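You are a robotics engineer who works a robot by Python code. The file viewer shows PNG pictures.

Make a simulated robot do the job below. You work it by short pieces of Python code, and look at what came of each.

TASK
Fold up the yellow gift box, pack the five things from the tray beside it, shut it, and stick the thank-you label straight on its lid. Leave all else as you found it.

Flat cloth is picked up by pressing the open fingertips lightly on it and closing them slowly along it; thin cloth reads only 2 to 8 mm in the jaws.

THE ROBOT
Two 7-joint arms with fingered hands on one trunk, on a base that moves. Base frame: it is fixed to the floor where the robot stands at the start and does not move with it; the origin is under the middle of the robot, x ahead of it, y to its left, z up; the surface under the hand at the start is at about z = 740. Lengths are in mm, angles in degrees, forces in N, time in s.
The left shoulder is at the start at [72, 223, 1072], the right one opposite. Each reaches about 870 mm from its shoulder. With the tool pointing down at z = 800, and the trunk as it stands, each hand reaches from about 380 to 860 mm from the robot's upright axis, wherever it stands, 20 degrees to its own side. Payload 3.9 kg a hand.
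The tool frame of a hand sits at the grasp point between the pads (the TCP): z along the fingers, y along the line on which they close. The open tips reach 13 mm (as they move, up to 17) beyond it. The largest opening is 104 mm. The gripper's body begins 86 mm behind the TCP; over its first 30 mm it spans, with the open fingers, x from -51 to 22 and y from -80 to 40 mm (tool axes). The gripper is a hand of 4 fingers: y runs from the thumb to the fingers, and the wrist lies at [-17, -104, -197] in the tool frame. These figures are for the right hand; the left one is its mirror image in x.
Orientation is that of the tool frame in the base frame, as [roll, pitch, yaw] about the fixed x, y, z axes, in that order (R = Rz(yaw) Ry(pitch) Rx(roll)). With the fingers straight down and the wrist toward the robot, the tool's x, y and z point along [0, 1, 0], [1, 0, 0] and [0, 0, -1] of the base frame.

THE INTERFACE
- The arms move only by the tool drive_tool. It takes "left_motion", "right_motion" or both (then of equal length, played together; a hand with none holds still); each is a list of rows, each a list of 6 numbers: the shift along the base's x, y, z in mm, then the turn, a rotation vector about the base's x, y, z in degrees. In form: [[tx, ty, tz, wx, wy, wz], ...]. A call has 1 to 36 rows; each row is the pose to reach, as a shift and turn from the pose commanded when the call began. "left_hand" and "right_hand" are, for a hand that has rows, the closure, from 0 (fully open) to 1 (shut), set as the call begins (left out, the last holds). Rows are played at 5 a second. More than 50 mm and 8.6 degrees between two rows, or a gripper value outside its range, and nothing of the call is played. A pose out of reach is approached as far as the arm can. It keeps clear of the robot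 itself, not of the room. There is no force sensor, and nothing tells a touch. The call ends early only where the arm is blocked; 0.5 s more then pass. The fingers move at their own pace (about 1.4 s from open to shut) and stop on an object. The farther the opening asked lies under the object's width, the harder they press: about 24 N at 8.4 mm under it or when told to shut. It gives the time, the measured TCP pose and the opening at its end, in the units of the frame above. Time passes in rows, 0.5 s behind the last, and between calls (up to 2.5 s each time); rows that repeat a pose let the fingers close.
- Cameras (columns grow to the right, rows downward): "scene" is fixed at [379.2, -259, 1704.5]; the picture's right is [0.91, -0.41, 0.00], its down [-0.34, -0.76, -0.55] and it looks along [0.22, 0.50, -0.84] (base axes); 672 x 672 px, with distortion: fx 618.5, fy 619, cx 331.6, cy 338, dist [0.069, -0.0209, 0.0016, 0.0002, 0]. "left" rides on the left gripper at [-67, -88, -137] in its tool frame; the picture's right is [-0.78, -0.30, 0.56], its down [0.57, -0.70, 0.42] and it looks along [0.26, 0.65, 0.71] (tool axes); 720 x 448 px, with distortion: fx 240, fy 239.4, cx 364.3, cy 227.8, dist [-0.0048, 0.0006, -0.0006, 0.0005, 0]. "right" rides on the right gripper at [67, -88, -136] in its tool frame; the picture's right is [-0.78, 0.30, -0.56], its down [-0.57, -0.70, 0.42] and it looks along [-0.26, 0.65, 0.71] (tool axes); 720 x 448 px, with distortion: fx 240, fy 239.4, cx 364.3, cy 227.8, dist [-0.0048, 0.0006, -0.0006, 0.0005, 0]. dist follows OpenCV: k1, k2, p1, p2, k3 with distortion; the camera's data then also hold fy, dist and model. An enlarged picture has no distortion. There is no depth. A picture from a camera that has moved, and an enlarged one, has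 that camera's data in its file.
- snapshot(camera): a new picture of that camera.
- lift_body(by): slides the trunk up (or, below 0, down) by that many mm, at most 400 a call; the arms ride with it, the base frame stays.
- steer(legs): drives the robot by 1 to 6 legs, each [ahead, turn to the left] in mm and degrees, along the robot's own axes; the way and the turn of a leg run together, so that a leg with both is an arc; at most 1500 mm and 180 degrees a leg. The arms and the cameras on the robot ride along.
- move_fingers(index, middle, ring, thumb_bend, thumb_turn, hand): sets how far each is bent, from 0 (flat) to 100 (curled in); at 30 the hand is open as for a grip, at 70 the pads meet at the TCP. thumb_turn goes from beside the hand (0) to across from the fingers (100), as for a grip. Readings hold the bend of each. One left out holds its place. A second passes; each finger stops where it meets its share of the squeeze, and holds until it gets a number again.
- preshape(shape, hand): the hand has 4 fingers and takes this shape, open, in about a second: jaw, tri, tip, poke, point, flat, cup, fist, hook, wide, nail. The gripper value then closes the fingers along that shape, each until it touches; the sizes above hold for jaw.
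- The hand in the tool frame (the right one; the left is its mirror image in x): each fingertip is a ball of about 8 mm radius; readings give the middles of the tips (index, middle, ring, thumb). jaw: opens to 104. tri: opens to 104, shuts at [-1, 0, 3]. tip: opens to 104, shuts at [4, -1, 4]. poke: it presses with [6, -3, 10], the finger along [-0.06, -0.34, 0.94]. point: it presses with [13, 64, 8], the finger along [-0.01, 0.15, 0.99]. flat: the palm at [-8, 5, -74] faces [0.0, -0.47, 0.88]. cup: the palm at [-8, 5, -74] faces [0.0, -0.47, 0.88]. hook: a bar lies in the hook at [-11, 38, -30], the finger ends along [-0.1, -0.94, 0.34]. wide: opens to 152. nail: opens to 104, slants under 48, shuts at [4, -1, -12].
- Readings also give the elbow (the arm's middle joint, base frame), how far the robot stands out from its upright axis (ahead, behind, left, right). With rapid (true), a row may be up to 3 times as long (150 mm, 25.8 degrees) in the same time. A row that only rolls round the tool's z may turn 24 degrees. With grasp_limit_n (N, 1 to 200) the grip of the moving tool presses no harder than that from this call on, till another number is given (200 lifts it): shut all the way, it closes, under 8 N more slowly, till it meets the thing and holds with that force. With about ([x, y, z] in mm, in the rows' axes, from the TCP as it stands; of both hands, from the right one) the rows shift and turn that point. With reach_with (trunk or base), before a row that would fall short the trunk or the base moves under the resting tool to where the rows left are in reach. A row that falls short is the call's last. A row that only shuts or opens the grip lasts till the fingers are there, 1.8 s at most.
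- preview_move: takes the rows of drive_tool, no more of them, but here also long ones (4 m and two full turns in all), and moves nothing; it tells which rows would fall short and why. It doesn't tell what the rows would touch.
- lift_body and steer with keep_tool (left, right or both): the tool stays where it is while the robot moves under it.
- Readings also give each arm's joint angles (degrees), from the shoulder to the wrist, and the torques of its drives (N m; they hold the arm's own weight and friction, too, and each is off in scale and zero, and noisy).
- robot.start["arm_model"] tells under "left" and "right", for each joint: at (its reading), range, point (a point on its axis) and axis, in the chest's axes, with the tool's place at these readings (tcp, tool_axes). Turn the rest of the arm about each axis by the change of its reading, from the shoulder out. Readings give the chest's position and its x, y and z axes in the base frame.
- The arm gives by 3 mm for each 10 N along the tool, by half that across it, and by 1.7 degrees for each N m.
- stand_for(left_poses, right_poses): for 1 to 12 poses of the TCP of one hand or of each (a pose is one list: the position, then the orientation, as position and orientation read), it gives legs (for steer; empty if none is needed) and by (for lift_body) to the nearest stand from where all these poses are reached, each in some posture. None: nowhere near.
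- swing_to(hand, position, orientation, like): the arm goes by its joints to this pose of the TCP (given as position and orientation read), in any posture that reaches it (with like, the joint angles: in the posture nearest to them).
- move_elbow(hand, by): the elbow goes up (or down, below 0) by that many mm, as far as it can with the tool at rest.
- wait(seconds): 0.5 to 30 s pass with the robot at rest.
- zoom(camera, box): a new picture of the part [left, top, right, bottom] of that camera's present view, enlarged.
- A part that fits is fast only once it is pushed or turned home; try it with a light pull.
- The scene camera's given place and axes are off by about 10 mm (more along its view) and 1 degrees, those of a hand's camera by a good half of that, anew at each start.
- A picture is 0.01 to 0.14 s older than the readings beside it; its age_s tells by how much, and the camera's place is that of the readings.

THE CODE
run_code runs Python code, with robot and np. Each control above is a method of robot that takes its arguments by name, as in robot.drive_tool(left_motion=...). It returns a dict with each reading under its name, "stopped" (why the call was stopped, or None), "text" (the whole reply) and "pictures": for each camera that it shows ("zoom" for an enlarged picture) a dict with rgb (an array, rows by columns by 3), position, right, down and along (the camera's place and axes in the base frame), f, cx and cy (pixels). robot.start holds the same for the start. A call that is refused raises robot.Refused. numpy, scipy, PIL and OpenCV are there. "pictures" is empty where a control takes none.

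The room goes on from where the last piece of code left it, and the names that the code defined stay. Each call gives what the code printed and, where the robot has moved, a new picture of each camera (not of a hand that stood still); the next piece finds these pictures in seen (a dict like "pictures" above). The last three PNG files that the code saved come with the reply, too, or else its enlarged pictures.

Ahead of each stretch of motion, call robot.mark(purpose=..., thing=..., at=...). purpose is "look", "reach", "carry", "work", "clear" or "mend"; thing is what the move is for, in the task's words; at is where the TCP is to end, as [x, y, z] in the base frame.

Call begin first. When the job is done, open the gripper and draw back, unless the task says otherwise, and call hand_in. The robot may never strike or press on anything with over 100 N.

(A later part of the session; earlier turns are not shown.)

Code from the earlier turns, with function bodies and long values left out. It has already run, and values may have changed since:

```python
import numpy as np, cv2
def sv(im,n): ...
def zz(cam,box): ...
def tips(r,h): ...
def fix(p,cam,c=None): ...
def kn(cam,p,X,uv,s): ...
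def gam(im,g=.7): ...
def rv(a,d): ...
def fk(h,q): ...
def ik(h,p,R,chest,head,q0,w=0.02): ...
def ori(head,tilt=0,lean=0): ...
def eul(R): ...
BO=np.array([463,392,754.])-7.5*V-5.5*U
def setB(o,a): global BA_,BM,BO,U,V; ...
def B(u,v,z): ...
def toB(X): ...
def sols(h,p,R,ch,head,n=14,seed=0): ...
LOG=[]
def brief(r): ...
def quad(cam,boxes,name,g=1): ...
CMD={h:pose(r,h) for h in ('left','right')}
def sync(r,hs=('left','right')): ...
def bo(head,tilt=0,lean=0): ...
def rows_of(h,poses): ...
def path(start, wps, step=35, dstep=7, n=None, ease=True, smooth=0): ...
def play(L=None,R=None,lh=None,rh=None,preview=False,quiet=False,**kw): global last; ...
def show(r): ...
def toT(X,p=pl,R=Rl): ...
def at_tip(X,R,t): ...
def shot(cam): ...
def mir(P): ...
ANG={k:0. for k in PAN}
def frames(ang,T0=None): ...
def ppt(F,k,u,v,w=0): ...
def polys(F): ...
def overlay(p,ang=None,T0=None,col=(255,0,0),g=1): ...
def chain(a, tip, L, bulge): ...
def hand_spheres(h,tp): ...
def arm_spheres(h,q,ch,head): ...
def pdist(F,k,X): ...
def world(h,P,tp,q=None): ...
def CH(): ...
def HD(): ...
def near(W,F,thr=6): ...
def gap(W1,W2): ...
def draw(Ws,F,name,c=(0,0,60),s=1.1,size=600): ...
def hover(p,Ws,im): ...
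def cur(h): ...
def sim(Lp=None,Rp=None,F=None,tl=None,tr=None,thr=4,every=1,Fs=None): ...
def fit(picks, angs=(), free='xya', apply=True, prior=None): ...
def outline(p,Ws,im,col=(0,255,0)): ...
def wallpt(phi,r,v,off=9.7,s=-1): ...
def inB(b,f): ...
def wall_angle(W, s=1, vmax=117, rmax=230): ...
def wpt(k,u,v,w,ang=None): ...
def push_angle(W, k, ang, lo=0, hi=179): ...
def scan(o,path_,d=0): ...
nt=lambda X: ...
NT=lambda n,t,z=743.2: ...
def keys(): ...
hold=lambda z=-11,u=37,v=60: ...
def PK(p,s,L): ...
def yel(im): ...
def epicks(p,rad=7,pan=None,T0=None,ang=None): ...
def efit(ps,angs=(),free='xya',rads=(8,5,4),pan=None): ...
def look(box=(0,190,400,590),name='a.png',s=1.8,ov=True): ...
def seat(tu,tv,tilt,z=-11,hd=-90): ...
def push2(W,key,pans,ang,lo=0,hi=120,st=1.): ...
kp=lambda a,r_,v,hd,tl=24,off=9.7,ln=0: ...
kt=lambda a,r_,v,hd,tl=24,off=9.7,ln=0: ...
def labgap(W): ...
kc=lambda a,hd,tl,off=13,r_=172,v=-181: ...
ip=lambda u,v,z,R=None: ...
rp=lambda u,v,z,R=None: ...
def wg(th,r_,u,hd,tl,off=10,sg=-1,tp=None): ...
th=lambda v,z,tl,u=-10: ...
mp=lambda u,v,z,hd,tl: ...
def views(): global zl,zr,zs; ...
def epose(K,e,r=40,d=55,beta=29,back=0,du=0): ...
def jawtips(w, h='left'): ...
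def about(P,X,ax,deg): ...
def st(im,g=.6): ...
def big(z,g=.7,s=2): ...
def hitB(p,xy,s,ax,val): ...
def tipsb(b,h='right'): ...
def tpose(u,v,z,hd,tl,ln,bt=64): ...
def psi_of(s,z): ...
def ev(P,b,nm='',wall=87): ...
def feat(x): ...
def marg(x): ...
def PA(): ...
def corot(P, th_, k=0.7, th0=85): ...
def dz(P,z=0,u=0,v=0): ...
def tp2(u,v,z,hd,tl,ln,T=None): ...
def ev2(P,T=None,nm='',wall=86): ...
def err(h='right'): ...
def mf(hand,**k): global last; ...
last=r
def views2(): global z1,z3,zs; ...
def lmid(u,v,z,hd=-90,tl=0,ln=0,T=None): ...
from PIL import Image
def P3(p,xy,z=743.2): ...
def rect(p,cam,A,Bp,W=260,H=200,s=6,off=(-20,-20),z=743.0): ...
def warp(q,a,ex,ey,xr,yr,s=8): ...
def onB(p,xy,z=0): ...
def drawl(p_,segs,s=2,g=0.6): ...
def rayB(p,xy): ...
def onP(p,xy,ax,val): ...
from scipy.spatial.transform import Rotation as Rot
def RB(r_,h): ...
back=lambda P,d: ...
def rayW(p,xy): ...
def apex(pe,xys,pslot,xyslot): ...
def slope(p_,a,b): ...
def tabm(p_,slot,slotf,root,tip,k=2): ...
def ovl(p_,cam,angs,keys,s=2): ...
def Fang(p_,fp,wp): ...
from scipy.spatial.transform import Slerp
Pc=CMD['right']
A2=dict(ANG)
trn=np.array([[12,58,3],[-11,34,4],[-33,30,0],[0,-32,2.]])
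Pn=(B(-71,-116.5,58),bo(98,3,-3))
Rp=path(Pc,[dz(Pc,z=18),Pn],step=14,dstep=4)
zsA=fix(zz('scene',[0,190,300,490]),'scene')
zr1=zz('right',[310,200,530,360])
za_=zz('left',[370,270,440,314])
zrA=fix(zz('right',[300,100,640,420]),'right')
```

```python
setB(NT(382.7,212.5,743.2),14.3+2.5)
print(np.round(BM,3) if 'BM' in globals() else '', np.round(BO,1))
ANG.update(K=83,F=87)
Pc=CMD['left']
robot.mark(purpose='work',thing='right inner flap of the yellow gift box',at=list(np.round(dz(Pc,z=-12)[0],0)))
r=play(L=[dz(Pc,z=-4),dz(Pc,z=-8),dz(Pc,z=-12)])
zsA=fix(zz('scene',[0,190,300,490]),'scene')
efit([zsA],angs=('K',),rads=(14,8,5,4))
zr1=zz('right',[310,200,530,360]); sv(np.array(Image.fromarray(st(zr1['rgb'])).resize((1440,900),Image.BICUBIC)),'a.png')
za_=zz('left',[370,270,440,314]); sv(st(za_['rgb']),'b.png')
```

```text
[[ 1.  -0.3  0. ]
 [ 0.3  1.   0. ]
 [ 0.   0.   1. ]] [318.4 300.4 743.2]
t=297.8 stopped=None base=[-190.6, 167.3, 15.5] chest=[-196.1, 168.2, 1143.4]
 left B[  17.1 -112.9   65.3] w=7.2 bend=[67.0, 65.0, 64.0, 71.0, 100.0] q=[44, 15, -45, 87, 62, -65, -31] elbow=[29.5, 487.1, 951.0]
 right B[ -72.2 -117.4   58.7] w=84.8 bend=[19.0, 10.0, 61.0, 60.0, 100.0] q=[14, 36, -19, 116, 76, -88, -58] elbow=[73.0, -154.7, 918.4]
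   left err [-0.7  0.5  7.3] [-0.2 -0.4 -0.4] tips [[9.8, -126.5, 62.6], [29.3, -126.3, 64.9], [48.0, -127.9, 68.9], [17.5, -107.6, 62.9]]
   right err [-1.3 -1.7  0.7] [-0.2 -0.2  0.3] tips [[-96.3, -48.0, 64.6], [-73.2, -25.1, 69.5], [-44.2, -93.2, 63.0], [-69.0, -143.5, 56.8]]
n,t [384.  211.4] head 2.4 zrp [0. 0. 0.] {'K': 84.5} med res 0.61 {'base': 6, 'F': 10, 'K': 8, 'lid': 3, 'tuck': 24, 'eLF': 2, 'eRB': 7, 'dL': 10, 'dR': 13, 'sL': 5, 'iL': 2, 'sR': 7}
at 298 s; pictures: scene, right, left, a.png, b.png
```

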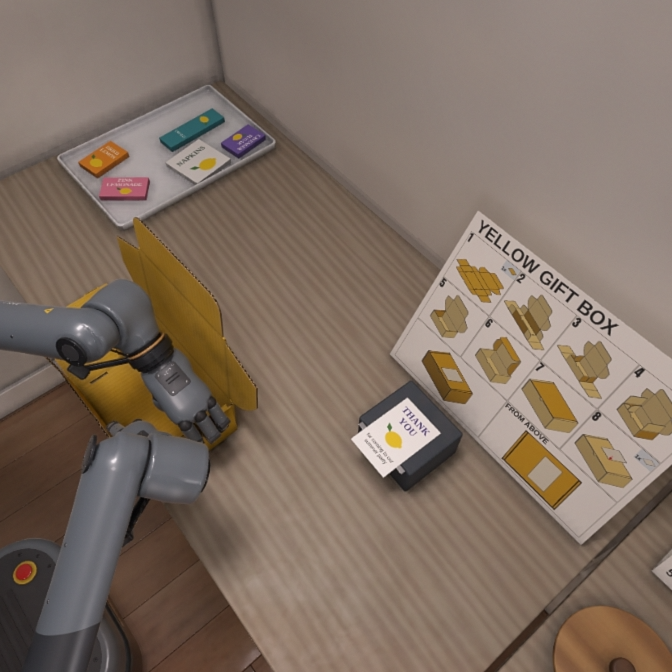

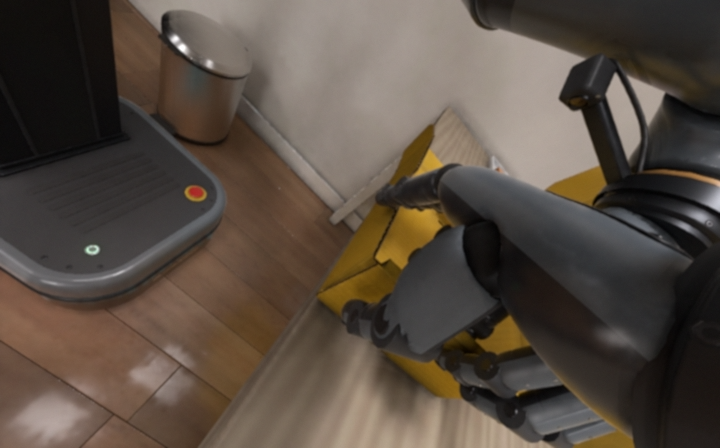

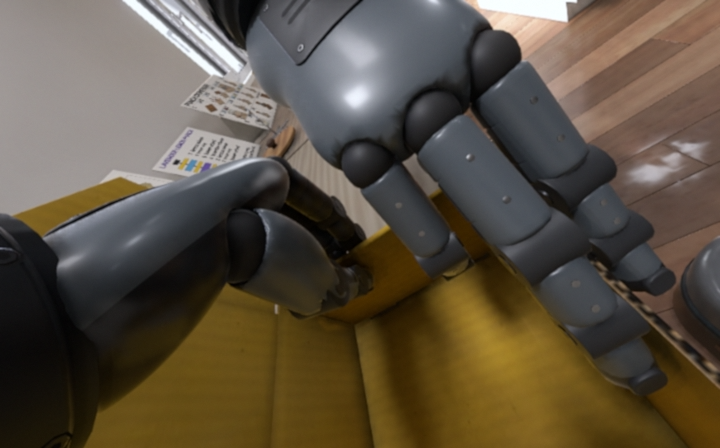

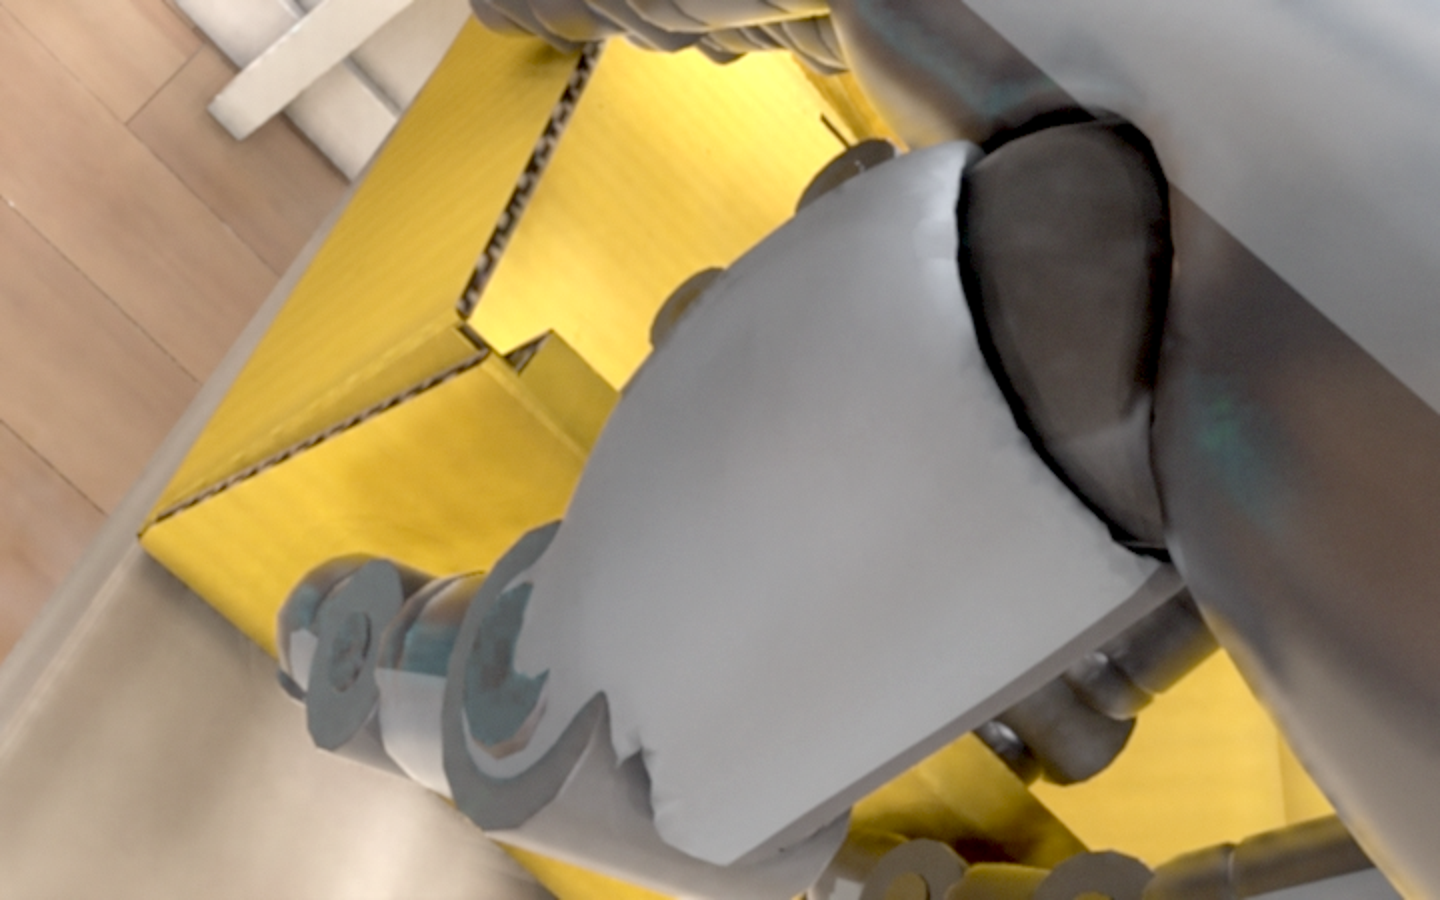

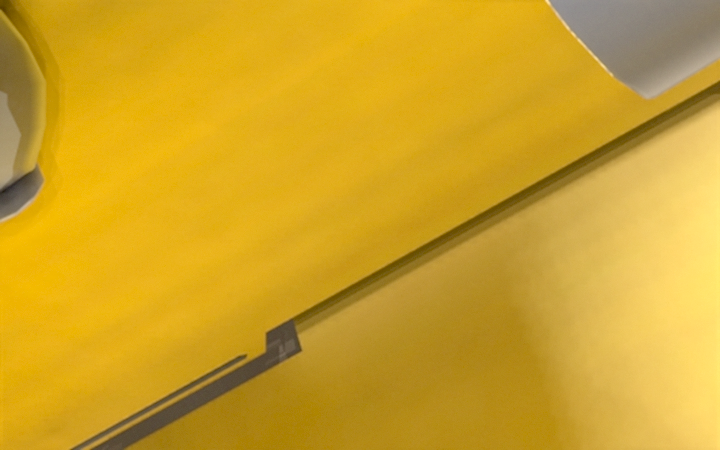

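```python
Fang(zr1,[(215,468),(458,315)],[(215,497),(485,360)])
tabm(za_,(302,350),(294,321),(268,334),(265,353),k=1)
q=fix(zr1,'right')
A=onP(q,(521/2,373/2),0,-76.5); Bq=onP(q,(553/2,331/2),0,-76.5); d=Bq-A; print(np.round(A,1),np.round(Bq,1),np.degrees(np.arctan2(d[2],d[1])))
zr2=zz('right',[365,235,415,270]); sv(np.array(Image.fromarray(st(zr2['rgb'])).resize((1440,900),Image.BICUBIC)),'a.png')
zr3=zz('right',[365,175,445,225]); sv(st(zr3['rgb']),'b.png')
z7b=zz('scene',[205,385,255,435]); sv(st(z7b['rgb']),'c.png')
```

```text
F lean 3.0 wall edge lean 0.5 F 87.5 [ -88.5 -117.    84.1] [ -84.2 -120.8   86. ]
slot [  26.1 -111.1    0. ] H 3.92 flap mid from crease 7.06
[ -76.5 -113.2   80.3] [ -76.5 -107.7   83.3] 28.71825044375014
at 298 s; pictures: a.png, b.png, c.png
```

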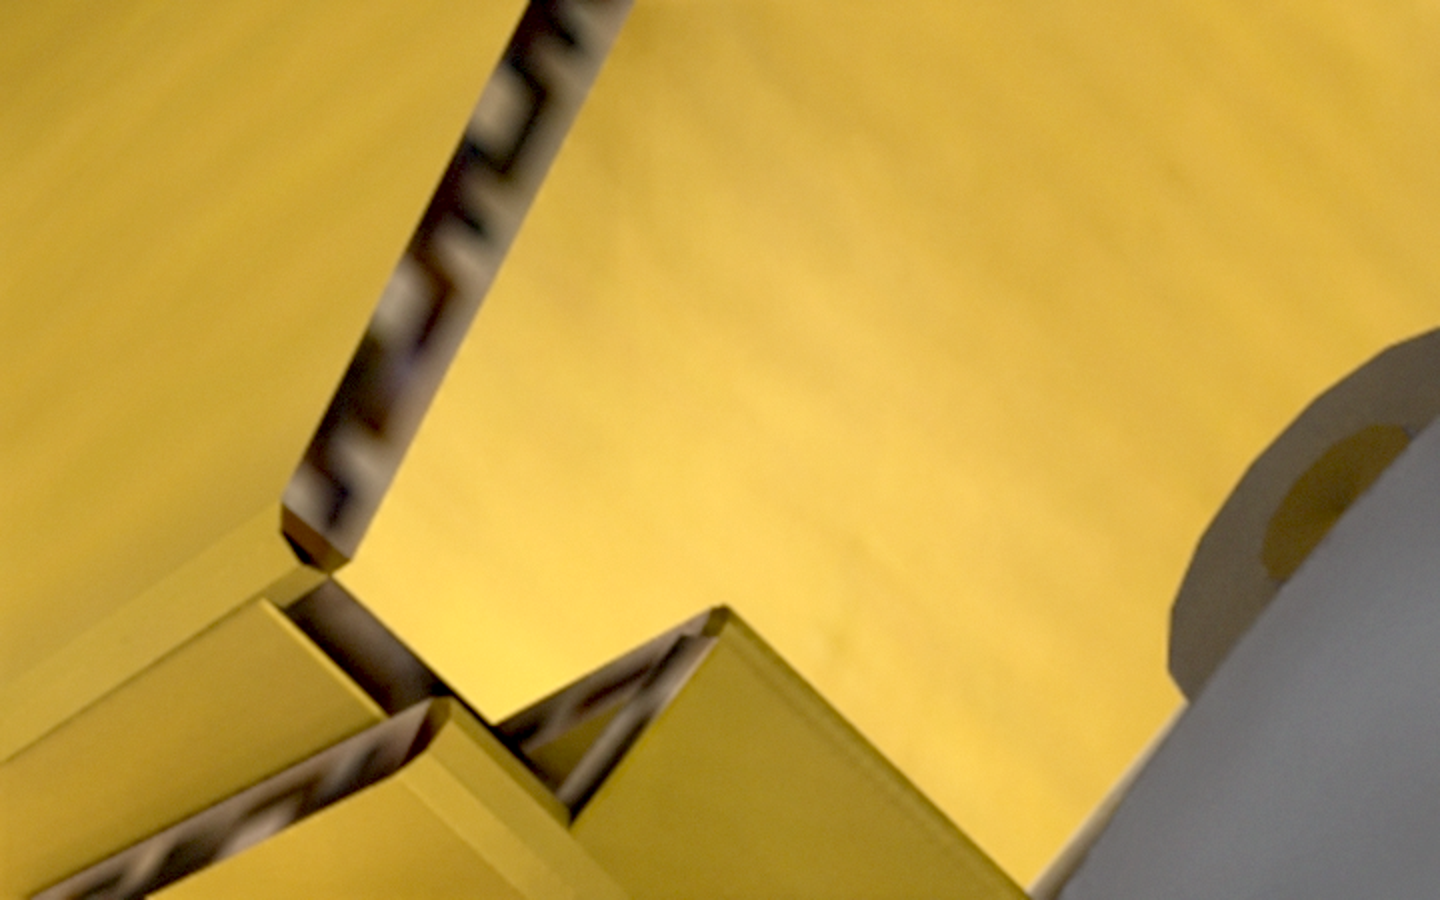

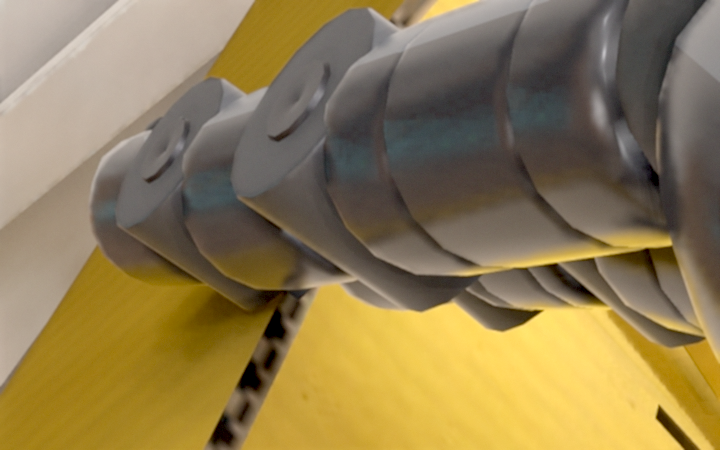

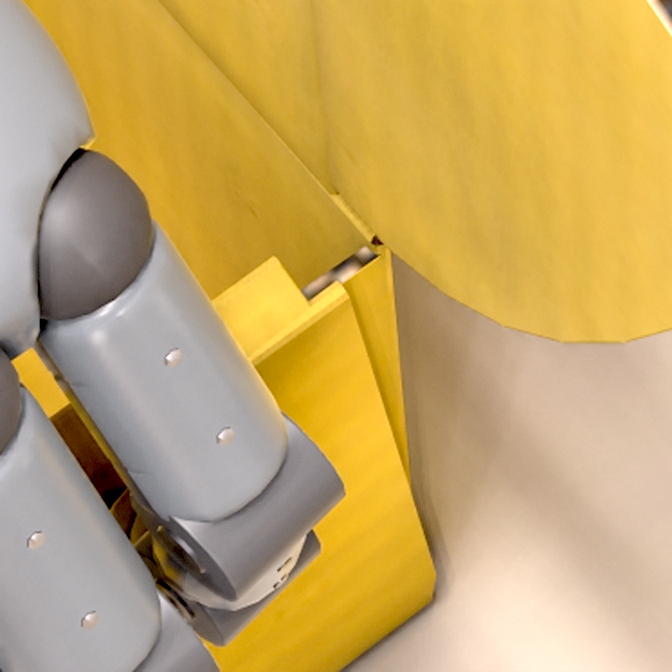

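```python
Pc=CMD['right']
robot.mark(purpose='mend',thing='front wall of the yellow gift box',at=list(np.round(dz(Pc,u=-4,z=4)[0],0)))
r=mf('right',middle=48)
print(r['right_fingertips'])
zr2=zz('right',[365,235,415,270]); sv(st(zr2['rgb']),'b.png')
if r['right_bend'][1]>30:
    r=play(R=[dz(Pc,u=-4.5,z=1)])
zr1=zz('right',[310,200,530,360]); sv(np.array(Image.fromarray(st(zr1['rgb'])).resize((1440,900),Image.BICUBIC)),'a.png')
```

```text
t=299.8 stopped=None base=[-190.6, 167.3, 15.5] chest=[-195.9, 168.2, 1143.3]
 left B[  16.3 -111.9   65.3] w=7.2 bend=[67.0, 65.0, 64.0, 71.0, 100.0] q=[44, 15, -45, 87, 62, -65, -31] elbow=[29.5, 487.1, 951.0]
 right B[ -72.7 -116.2   58.3] w=98.5 bend=[16.0, 39.0, 60.0, 47.0, 100.0] q=[14, 36, -19, 116, 76, -88, -58] elbow=[76.3, -151.7, 920.6]
   left err [-0.4  0.3  7.3] [-0.2 -0.4 -0.5] tips [[9.0, -125.5, 62.6], [28.4, -125.3, 64.9], [47.2, -126.9, 68.9], [16.6, -106.6, 62.9]]
   right err [-0.8 -1.5  0.3] [-0.3 -0.1  0.1] tips [[-98.1, -41.9, 68.7], [-67.5, -69.2, 53.6], [-45.1, -91.1, 60.2], [-67.4, -149.3, 54.0]]
[[14.7, 77.5, -7.6], [-11.2, 45.6, 7.5], [-30.8, 21.2, 0.8], [-0.6, -33.7, 2.8]]
t=300.5 stopped=None base=[-190.6, 167.3, 15.5] chest=[-195.9, 168.2, 1143.2]
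 left B[  16.3 -111.9   65.3] w=7.2 bend=[67.0, 65.0, 64.0, 71.0, 100.0] q=[44, 15, -45, 87, 62, -65, -31] elbow=[29.5, 487.1, 951.0]
 right B[ -77.7 -114.    58.6] w=98.9 bend=[16.0, 47.0, 60.0, 47.0, 100.0] q=[14, 36, -18, 116, 75, -89, -57] elbow=[67.9, -153.3, 917.7]
   left err [-0.4  0.3  7.3] [-0.2 -0.4 -0.5] tips [[9.1, -124.5, 62.3], [28.4, -125.3, 64.9], [47.2, -126.9, 68.9], [16.6, -106.6, 62.9]]
   right err [-1.2  0.7 -0.4] [-0.3 -0.1  0.1] tips [[-103.1, -39.7, 69.0], [-71.9, -75.6, 56.5], [-50.0, -88.9, 60.5], [-72.7, -148.2, 54.9]]
at 301 s; pictures: scene, right, b.png, a.png
```

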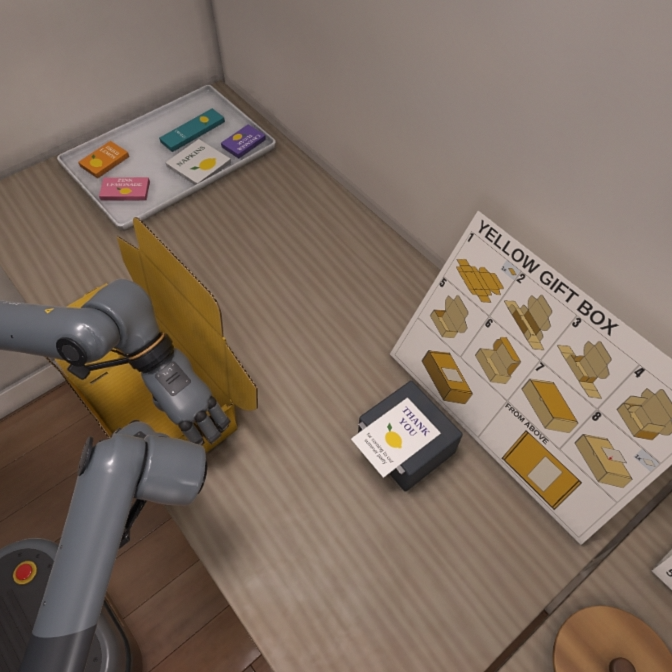

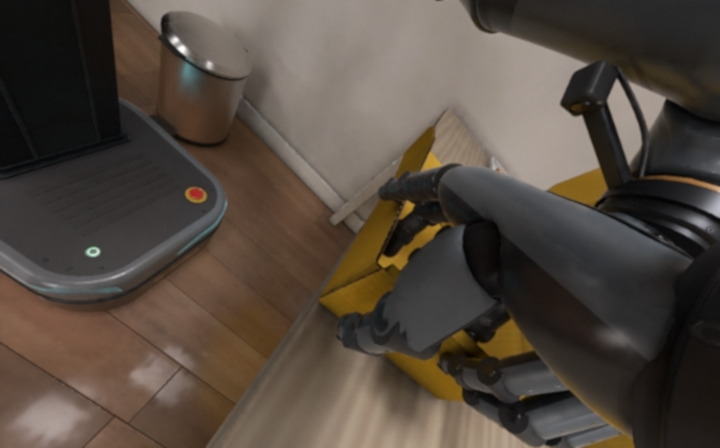

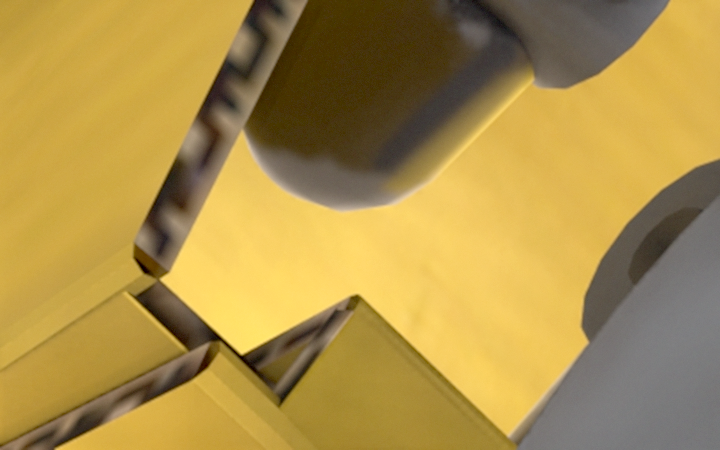

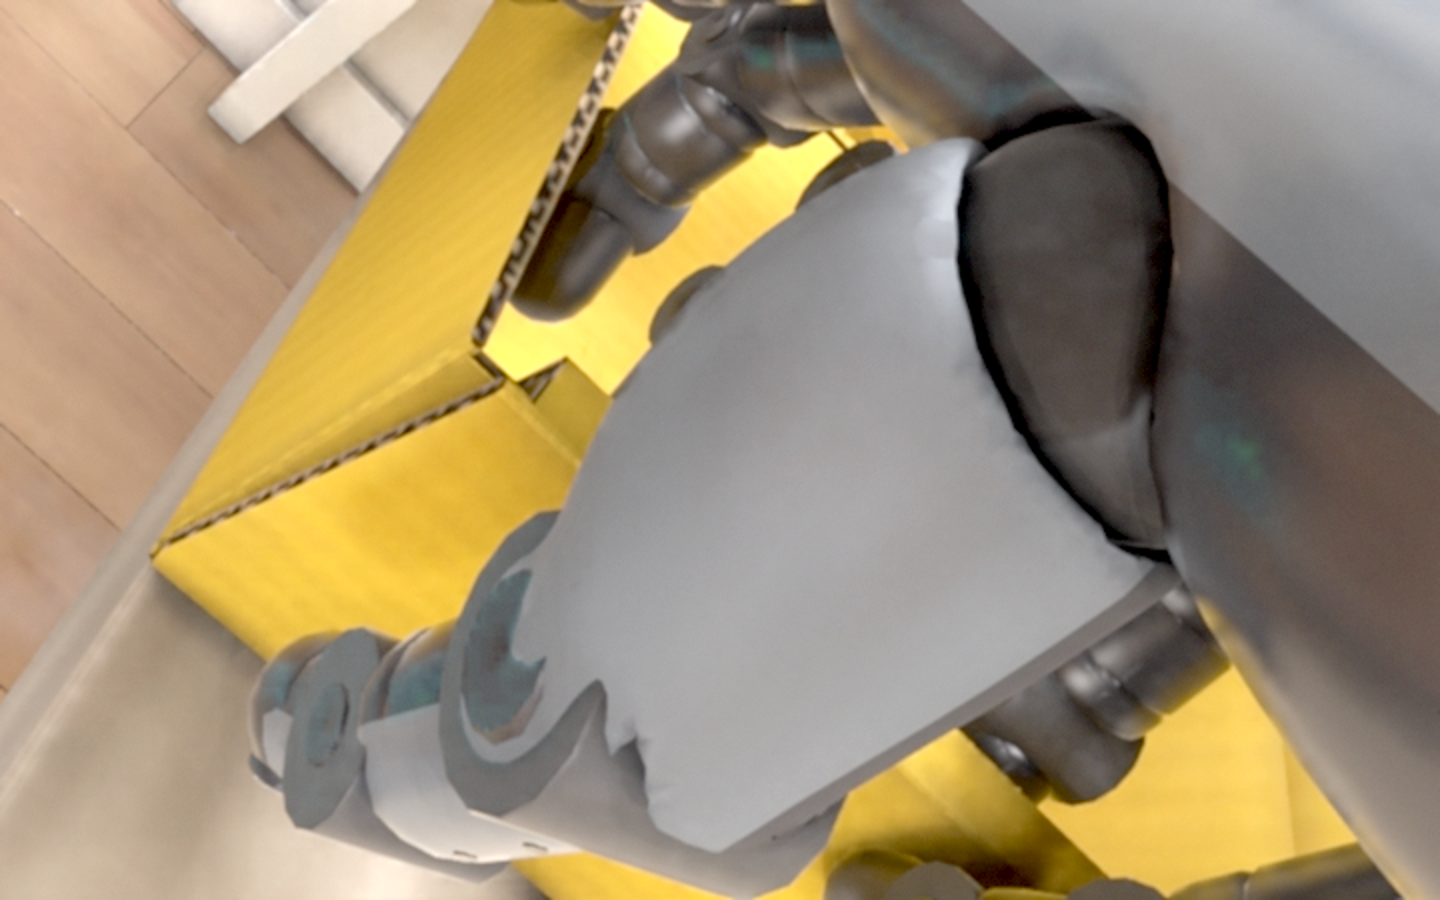

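```python
zr2=zz('right',[368,240,418,275]); sv(st(zr2['rgb']),'a.png')
Fang(zr1,[(225,487),(473,343)],[(225,517),(500,388)])
r=robot.wait(seconds=2.0)
zr3=zz('right',[368,240,418,275]); sv(st(zr3['rgb']),'b.png')
print(r['right_bend'],r['left_width'])
```

```text
F lean 2.4 wall edge lean 0.0 F 87.6 [ -87.8 -117.    82. ] [ -83.5 -120.8   83.9]
[16.0, 48.0, 60.0, 47.0, 100.0] 7.2
at 303 s; pictures: scene, a.png, b.png
```

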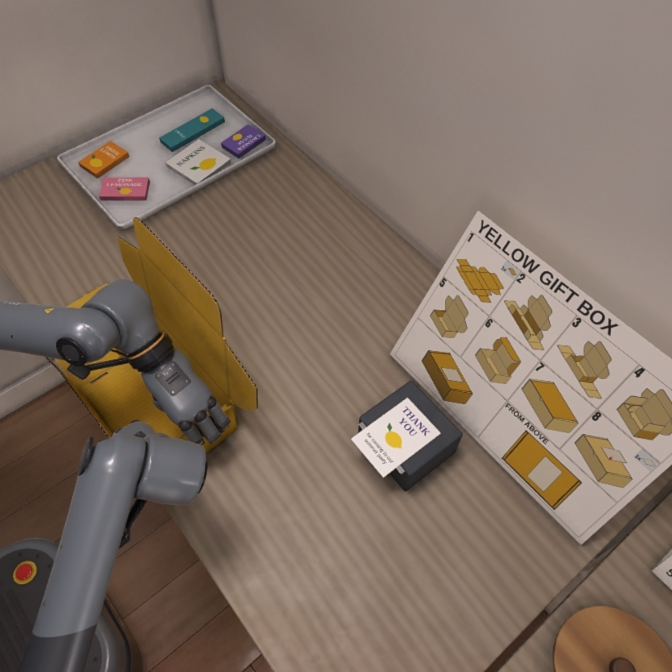

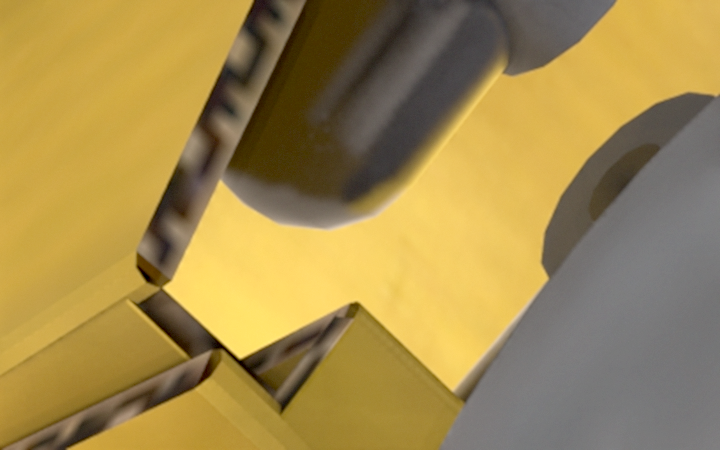

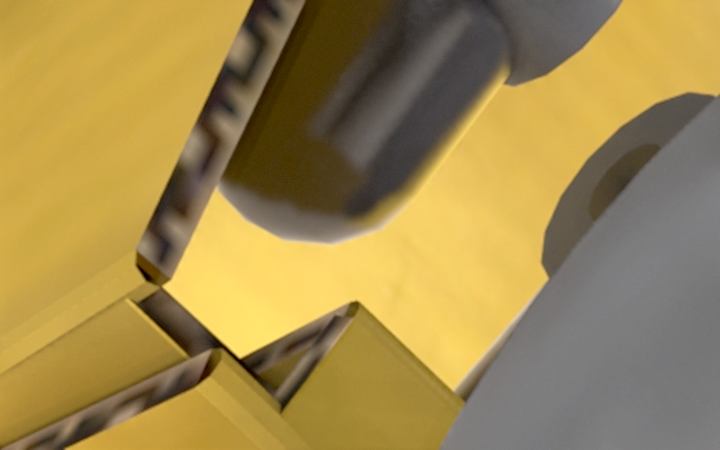

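```python
print([ (e['time_s'],e['right_shape']) for e in LOG if e['right_shape']!='fingers'][-2:])
def Rw(xb,yb,zb):
    M=np.array([B(*a)-B(0,0,0) for a in (xb,yb,zb)]).T; return M
def shake(yaw,down):
    c,s=np.cos(np.radians(down)),np.sin(np.radians(down))
    M=np.array([[0,s,c],[1,0,0],[0,c,-s]]).T   # columns x,y,z in B
    M=Rot.from_euler('z',yaw,degrees=True).as_matrix()@M
    return Rw(M[:,0],M[:,1],M[:,2])
TJ=np.array([[12,59,3],[-11,60,4],[-35,60,0],[0,-60,1.]])
def idxat(u,v,z,R): return (B(u,v,z)-R@TJ[0],R)
Rk=shake(12,25)
Pk0=idxat(104,-150,62,Rk); Pk1=idxat(102,-111,59,Rk); Pk2=idxat(86,-111,59,Rk)
print([np.round(toB(Pk1[0]+Rk@t),1).tolist() for t in TJ])
Pc=CMD['right']
mid=(B(-45,-215,95),Slerp([0,1],Rot.from_matrix([Pc[1],Rk]))(0.5).as_matrix())
Rp=[dz(Pc,z=18)]+path(dz(Pc,z=18),[dz(Pc,z=46,v=-8),(B(-75,-185,112),Slerp([0,1],Rot.from_matrix([Pc[1],Rk]))(0.2).as_matrix()),mid,idxat(95,-190,70,Rk),Pk0,Pk1],step=35,dstep=8,smooth=1)
A2=dict(ANG); A2.update(pR=62,iR=118,eLB=85,F=87.6,K=83.6)
sim(Rp=Rp+[Pk2],F=frames(A2),tl=np.array(last['left_fingertips']),tr=TJ,thr=6)
print(len(Rp)); r=play(R=Rp,preview=True)
for P in Rp[::3]+[Pk2]:
    Wd=world('right',P,TJ); print(round(float((Wd[0][:,2]-Wd[1]).min()-741.2),1),end=' ')
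```

```text
[(152.2, 'flat'), (155.5, 'flat')]
[[102.0, -111.0, 59.0], [104.8, -119.4, 37.7], [107.7, -132.9, 17.7], [-13.0, -142.5, 49.0]]
0 gap (23.9, 'palm', 'palm')  R {'F/idxT': 3.5, 'F/midT': 0.6}
1 gap (28.4, 'palm', 'palm')  R {'F/midT': 4.8}
2 gap (28.0, 'palm', 'ringP')  R {}
3 gap (19.9, 'palm', 'ringP')  R {}
4 gap (13.2, 'palm', 'ringM')  R {}
5 gap (6.5, 'idxP', 'ringM')  R {}
6 gap (5.0, 'idxP', 'ringT')  R {}
7 gap (10.4, 'idxP', 'ringT')  R {}
8 gap (13.9, 'idxP', 'midT')  R {}
9 gap (13.8, 'idxP', 'idxT')  R {}
10 gap (10.6, 'midP', 'idxT')  R {}
11 gap (6.2, 'midP', 'idxT')  R {}
12 gap (14.1, 'ringP', 'idxT')  R {}
13 gap (23.8, 'ringM', 'idxT')  R {}
14 gap (37.7, 'ringM', 'idxT')  R {}
15 gap (44.0, 'ringM', 'idxT')  R {}
16 gap (38.2, 'ringM', 'idxT')  R {}
17 gap (19.7, 'idxM', 'thT')  R {}
18 gap (12.7, 'idxT', 'thT')  R {'K/idxM': 4.0, 'K/idxT': 3.6, 'eRB/idxM': 4.6, 'eRB/idxT': 4.5}
19 gap (13.0, 'ringM', 'idxP')  R {'K/idxM': -1.2, 'K/idxT': -8.1, 'K/midT': -3.8, 'eRB/idxM': -2.7, 'eRB/idxT': -7.1, 'eRB/midT': -3.0, 'sR/idxM': -5.3, 'sR/idxT': -5.8, 'sR/midT': -0.1, 'iR/idxM': 3.9, 'iR/idxT': 0.4}
q {'left': array([ 43.7,  14.5, -45.5,  85.4,  61.9, -64.1, -31.8]), 'right': array([ 10.3,  21.5,  -0.2,  90. ,  85.1, -66.3,   5.1])}
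19
every row is in reach
right fingertips at the last pose, as now bent (base frame): [[470.0, 225.0, 808.0], [434.0, 204.0, 781.0], [427.0, 186.0, 765.0], [371.0, 173.0, 791.0]]
67.1 94.0 83.4 69.2 52.2 21.7 12.0 12.0
at 303 s; pictures: scene
```

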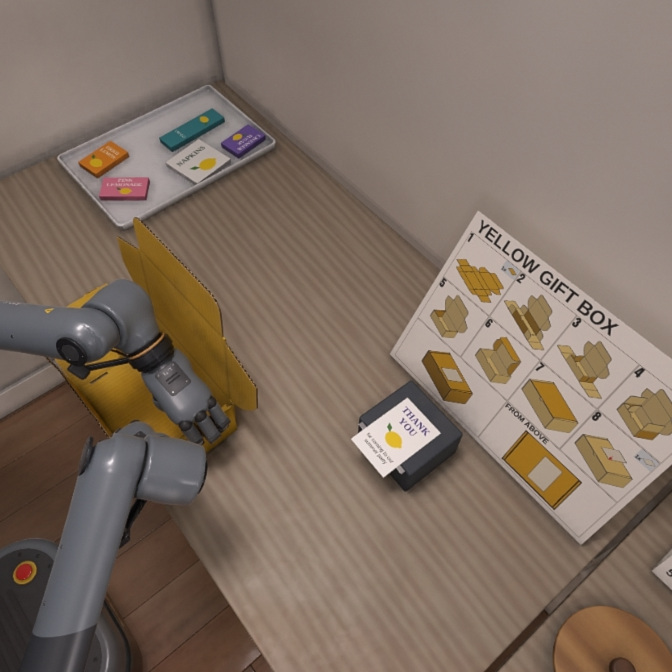

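```python
TJ=np.array([[10.5,41,4],[-11,47,4],[-34,47,0],[0,-67,0.]])
Rk=shake(13,25)
Pk0=idxat(104,-152,62,Rk); Pk1=idxat(102,-111,59,Rk); Pk2=idxat(88,-111,59,Rk)
print([np.round(toB(Pk1[0]+Rk@t),1).tolist() for t in TJ])
slr=Slerp([0,1],Rot.from_matrix([Pc[1],Rk]))
wps=[dz(Pc,z=44,v=-8),(B(-85,-190,112),slr(0.18).as_matrix()),(B(-45,-232,98),slr(0.52).as_matrix()),(idxat(80,-205,72,Rk)[0],slr(0.92).as_matrix()),Pk0,Pk1]
Rp=[dz(Pc,z=18,u=1.5)]+path(dz(Pc,z=18,u=1.5),wps,step=38,dstep=8.2,smooth=1)
sim(Rp=Rp+[Pk2],F=frames(A2),tl=np.array(last['left_fingertips']),tr=TJ,thr=6)
for P in Rp[::3]+[Pk2]:
    Wd=world('right',P,TJ); print(round(float((Wd[0][:,2]-Wd[1]).min()-741.2),1),labgap(Wd),end='; ')
```

```text
[[102.0, -111.0, 59.0], [109.9, -118.5, 39.5], [112.9, -131.5, 20.4], [-1.4, -143.2, 51.2]]
0 gap (22.5, 'palm', 'palm')  R {'F/idxM': 2.8, 'F/idxT': -1.3, 'F/midT': 3.5}
1 gap (28.2, 'palm', 'palm')  R {'F/idxT': 2.3}
2 gap (29.6, 'palm', 'ringP')  R {}
3 gap (25.6, 'palm', 'ringM')  R {}
4 gap (22.7, 'idxP', 'ringM')  R {}
5 gap (22.3, 'idxP', 'ringM')  R {}
6 gap (26.3, 'idxP', 'ringM')  R {}
7 gap (33.0, 'idxP', 'midM')  R {}
8 gap (39.6, 'idxP', 'midM')  R {}
9 gap (37.4, 'midP', 'midT')  R {}
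10 gap (34.9, 'midP', 'idxT')  R {}
11 gap (30.6, 'midP', 'idxT')  R {}
12 gap (36.3, 'midP', 'idxT')  R {}
13 gap (40.9, 'ringM', 'idxT')  R {}
14 gap (39.9, 'ringM', 'idxT')  R {}
15 gap (36.5, 'ringM', 'idxT')  R {}
16 gap (14.4, 'idxM', 'thT')  R {}
17 gap (4.5, 'idxT', 'thT')  R {}
18 gap (10.2, 'idxM', 'thM')  R {'K/idxM': 0.2, 'K/idxT': -7.3, 'K/midT': 2.7, 'eRB/idxM': 0.8, 'eRB/idxT': -3.6, 'eRB/midT': 3.7, 'sR/idxM': 5.7, 'sR/idxT': 3.0, 'iR/idxT': 3.8}
q {'left': array([ 43.7,  14.5, -45.5,  85.4,  61.9, -64.1, -31.8]), 'right': array([ 15. ,  21.6,  -0.8,  84.5,  86. , -66.8,   3.7])}
67.7 261; 93.6 259; 83.2 210; 70.8 153; 48.1 93; 19.3 78; 14.7 106;
at 303 s; pictures: none, as the robot has not moved
```

```python
Pc=CMD['right']
robot.mark(purpose='reach',thing='back wall of the yellow gift box',at=list(np.round(Pk1[0],0)))
r=mf('right',index=44,middle=40,ring=40,thumb_bend=16)
print(r['right_fingertips'])
Rp=[dz(Pc,z=18)]+path(dz(Pc,z=18),wps,step=38,dstep=8.2,smooth=1)
r=play(R=Rp[:-1])
print(r['right_fingertips'])
zs_=zz('scene',[160,350,300,490]); sv(st(zs_['rgb']),'a.png')
```

```text
t=303.8 stopped=None base=[-190.6, 167.3, 15.5] chest=[-195.9, 168.2, 1143.2]
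 left B[  16.1 -111.9   65.2] w=7.2 bend=[67.0, 65.0, 65.0, 71.0, 100.0] q=[44, 15, -45, 87, 62, -65, -31] elbow=[29.5, 487.1, 951.0]
 right B[ -77.7 -113.9   58.5] w=105.3 bend=[39.0, 40.0, 40.0, 8.0, 96.0] q=[14, 36, -19, 116, 75, -89, -57] elbow=[67.9, -153.3, 917.7]
   left err [-0.6  0.4  7.2] [-0.2 -0.4 -0.4] tips [[8.9, -124.4, 62.2], [28.3, -125.2, 64.8], [48.0, -125.9, 68.9], [16.4, -106.6, 62.8]]
   right err [-1.3  0.8 -0.5] [-0.3 -0.1  0.1] tips [[-94.9, -67.6, 55.8], [-73.5, -65.4, 57.6], [-50.9, -62.5, 61.6], [-69.1, -185.3, 59.0]]
[[11.0, 48.0, 4.4], [-10.6, 47.3, 3.7], [-33.6, 47.3, 0.9], [1.0, -71.8, -3.9]]
t=307.7 stopped=None base=[-190.6, 167.4, 15.5] chest=[-195.8, 168.2, 1143.2]
 left B[  16.1 -112.2   65.2] w=6.6 bend=[67.0, 66.0, 65.0, 71.0, 100.0] q=[44, 15, -45, 87, 62, -65, -31] elbow=[29.5, 487.1, 951.0]
 right B[  64.5 -142.7   50.9] w=98.2 bend=[45.0, 40.0, 40.0, 9.0, 96.0] q=[18, 23, 0, 79, 88, -68, 1] elbow=[81.5, -96.3, 902.2]
   left err [-0.6  0.   7.2] [-0.2 -0.4 -0.4] tips [[8.9, -124.8, 62.2], [28.3, -125.5, 64.8], [48.0, -126.2, 68.9], [16.4, -106.9, 62.8]]
   right err [-0.1  0.  -1.3] [-0.1 -0.3  0.3] tips [[102.6, -125.4, 59.2], [110.8, -132.9, 39.9], [113.7, -144.9, 20.3], [-4.7, -162.3, 53.2]]
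[[10.8, 41.1, 3.8], [-10.6, 47.3, 3.7], [-33.6, 47.3, 0.9], [1.0, -71.8, -3.9]]
at 308 s; pictures: scene, right, a.png
```

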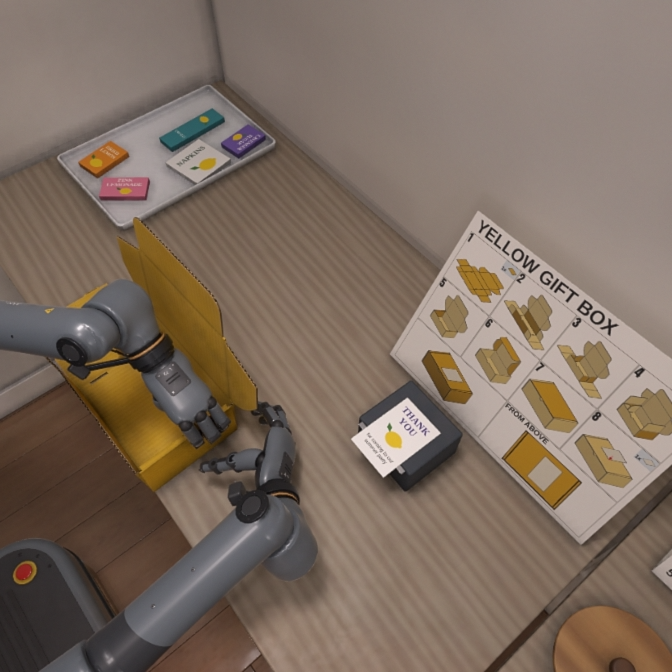

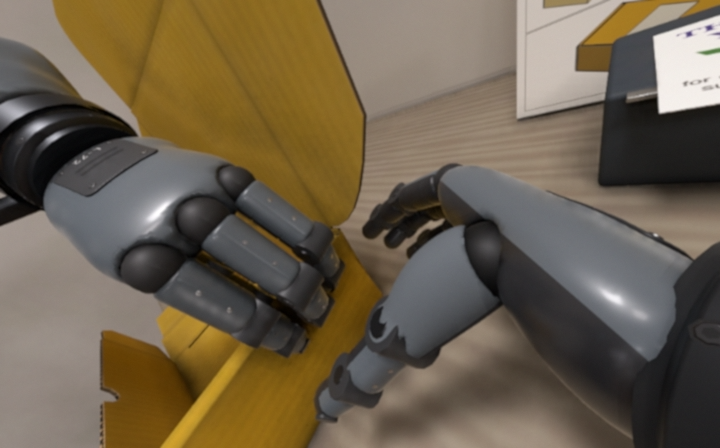

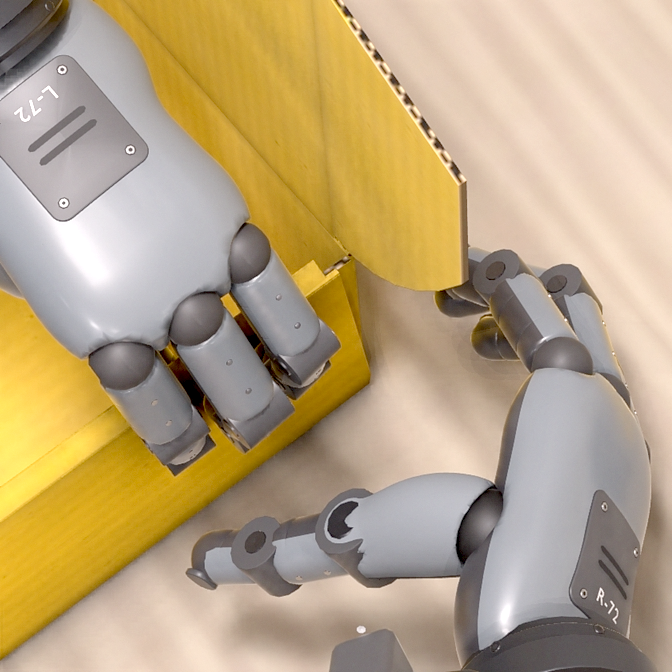

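```python
robot.mark(purpose='work',thing='back wall of the yellow gift box',at=list(np.round(Pk2[0],0)))
r=play(R=[idxat(101,-113,60,Rk),idxat(97,-111,60,Rk),idxat(92,-111,60,Rk),idxat(86.5,-111,60,Rk)])
zsA=fix(zz('scene',[0,190,300,490]),'scene'); ANG['K']=87
efit([zsA],angs=('K',),rads=(16,10,6,4))
za_=zz('left',[370,270,440,314]); sv(st(za_['rgb']),'b.png')
z7b=zz('scene',[205,385,255,435]); sv(st(z7b['rgb']),'a.png')
print(r['right_fingertips'])
```

```text
t=309.0 stopped=None base=[-190.5, 167.4, 15.5] chest=[-195.5, 169.2, 1142.2]
 left B[  16.2 -112.2   65.2] w=6.6 bend=[67.0, 66.0, 65.0, 71.0, 100.0] q=[44, 15, -45, 87, 62, -65, -31] elbow=[29.5, 487.1, 951.0]
 right B[  50.5 -129.9   52.5] w=102.1 bend=[41.0, 40.0, 40.0, 9.0, 96.0] q=[15, 22, -1, 85, 86, -67, 4] elbow=[62.2, -98.8, 889.7]
   left err [-0.5  0.   7.2] [-0.2 -0.2 -0.4] tips [[9.0, -124.8, 62.2], [28.4, -125.6, 64.7], [48.1, -126.3, 68.8], [16.1, -105.6, 62.3]]
   right err [ 2.1 -1.8  0.3] [-0.1 -0.2  0.1] tips [[91.9, -110.1, 60.9], [96.8, -120.3, 41.5], [99.7, -132.3, 21.8], [-18.8, -149.3, 54.8]]
n,t [382.7 211.2] head 2.4 zrp [0. 0. 0.] {'K': 84.2} med res 1.03 {'base': 27, 'F': 21, 'K': 6, 'lid': 4, 'tuck': 24, 'eLF': 2, 'eRF': 9, 'eRB': 7, 'dL': 11, 'dR': 13, 'sL': 5, 'iL': 2, 'sR': 17}
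[[11.7, 44.9, 5.4], [-10.6, 47.3, 3.7], [-33.6, 47.3, 0.9], [1.0, -71.8, -3.9]]
at 309 s; pictures: scene, right, b.png, a.png
```

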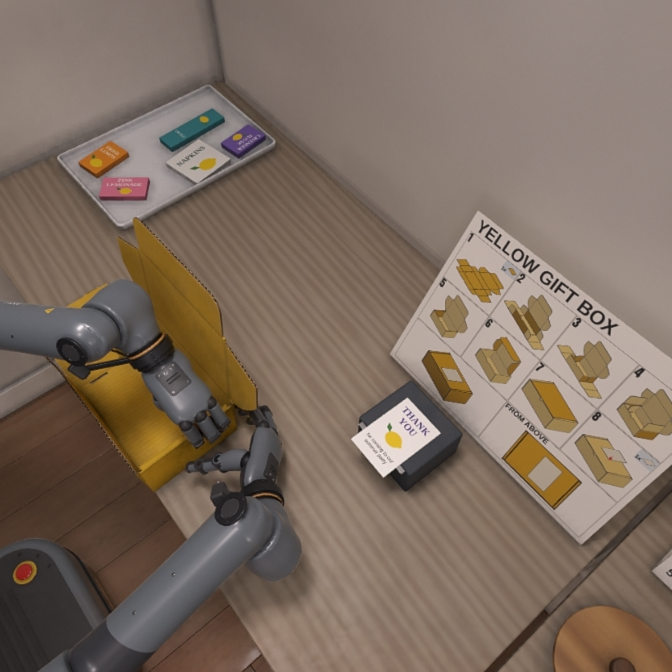

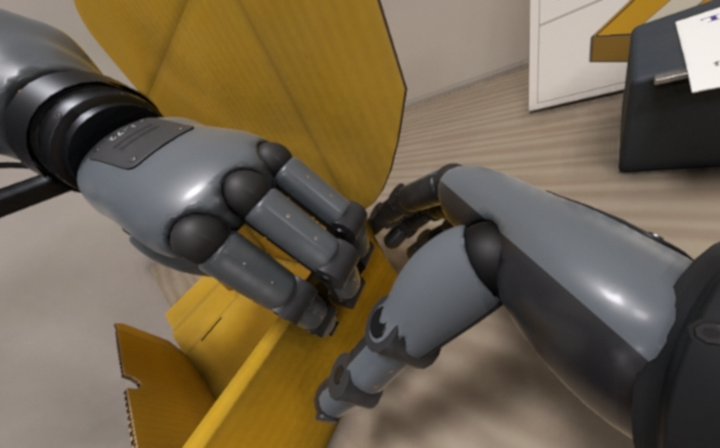

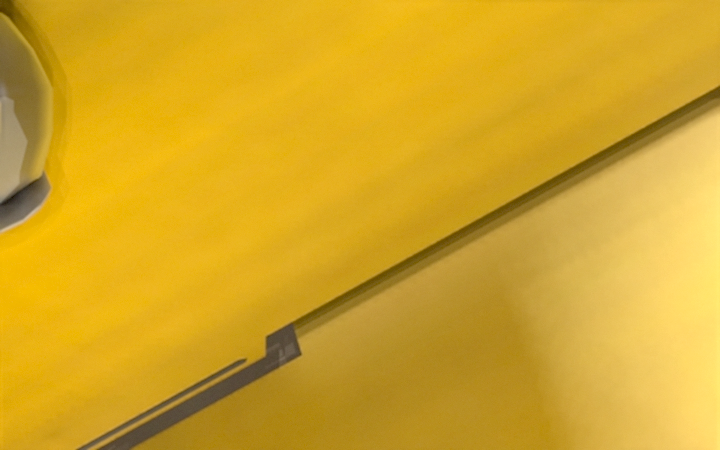

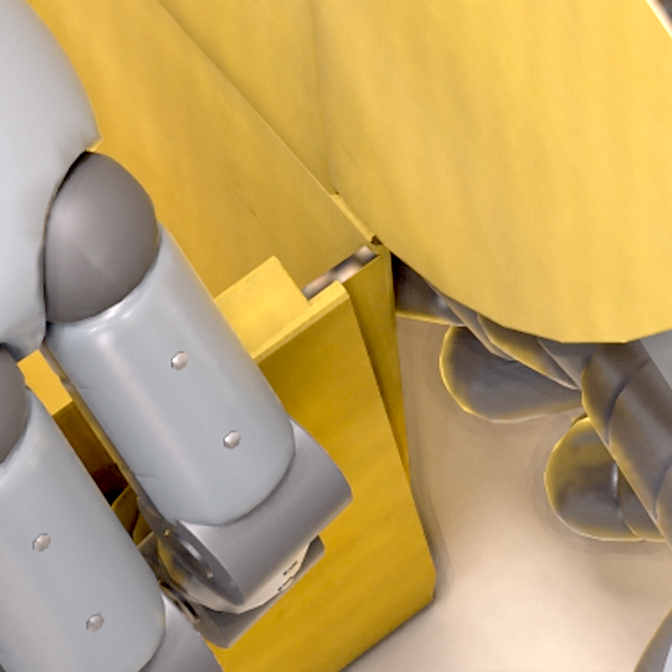

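```python
Pc=CMD['right']
r=play(R=[dz(Pc,u=-4,v=0.5),dz(Pc,u=-8,v=1)])
zsA=fix(zz('scene',[0,190,300,490]),'scene'); ANG['K']=86
efit([zsA],angs=('K',),free='',rads=(16,10,6,4))
za_=zz('left',[370,270,440,314]); sv(st(za_['rgb']),'b.png')
z7b=zz('scene',[205,385,255,435]); sv(st(z7b['rgb']),'a.png')
print(r['right_fingertips'])
```

```text
t=309.9 stopped=None base=[-190.5, 167.4, 15.5] chest=[-195.0, 169.5, 1142.2]
 left B[  17.6 -112.    65.1] w=6.6 bend=[67.0, 66.0, 65.0, 71.0, 100.0] q=[44, 15, -45, 87, 62, -65, -31] elbow=[28.7, 486.3, 951.9]
 right B[  44.3 -129.3   52.8] w=103.4 bend=[41.0, 40.0, 40.0, 7.0, 96.0] q=[13, 22, -1, 88, 86, -66, 5] elbow=[54.5, -105.1, 888.4]
   left err [-0.5  0.   7.1] [-0.3 -0.3 -0.4] tips [[10.4, -124.6, 62.1], [29.8, -125.3, 64.7], [49.5, -126.0, 68.8], [17.4, -105.4, 62.2]]
   right err [ 2.5 -2.4  0.6] [-0.2 -0.3 -0.5] tips [[88.0, -111.1, 61.0], [90.7, -120.1, 41.8], [93.5, -132.2, 22.2], [-25.1, -148.0, 55.0]]
n,t [382.7 211.2] head 2.4 zrp [0. 0. 0.] {'K': 83.2} med res 1.27 {'base': 17, 'F': 21, 'K': 5, 'lid': 17, 'eLF': 2, 'eRF': 8, 'eRB': 6, 'dL': 2, 'sL': 5, 'iL': 2, 'sR': 16, 'iR': 1}
[[10.7, 46.7, 4.0], [-10.6, 47.3, 3.7], [-33.6, 47.3, 0.9], [1.0, -71.8, -3.9]]
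at 310 s; pictures: scene, right, b.png, a.png
```

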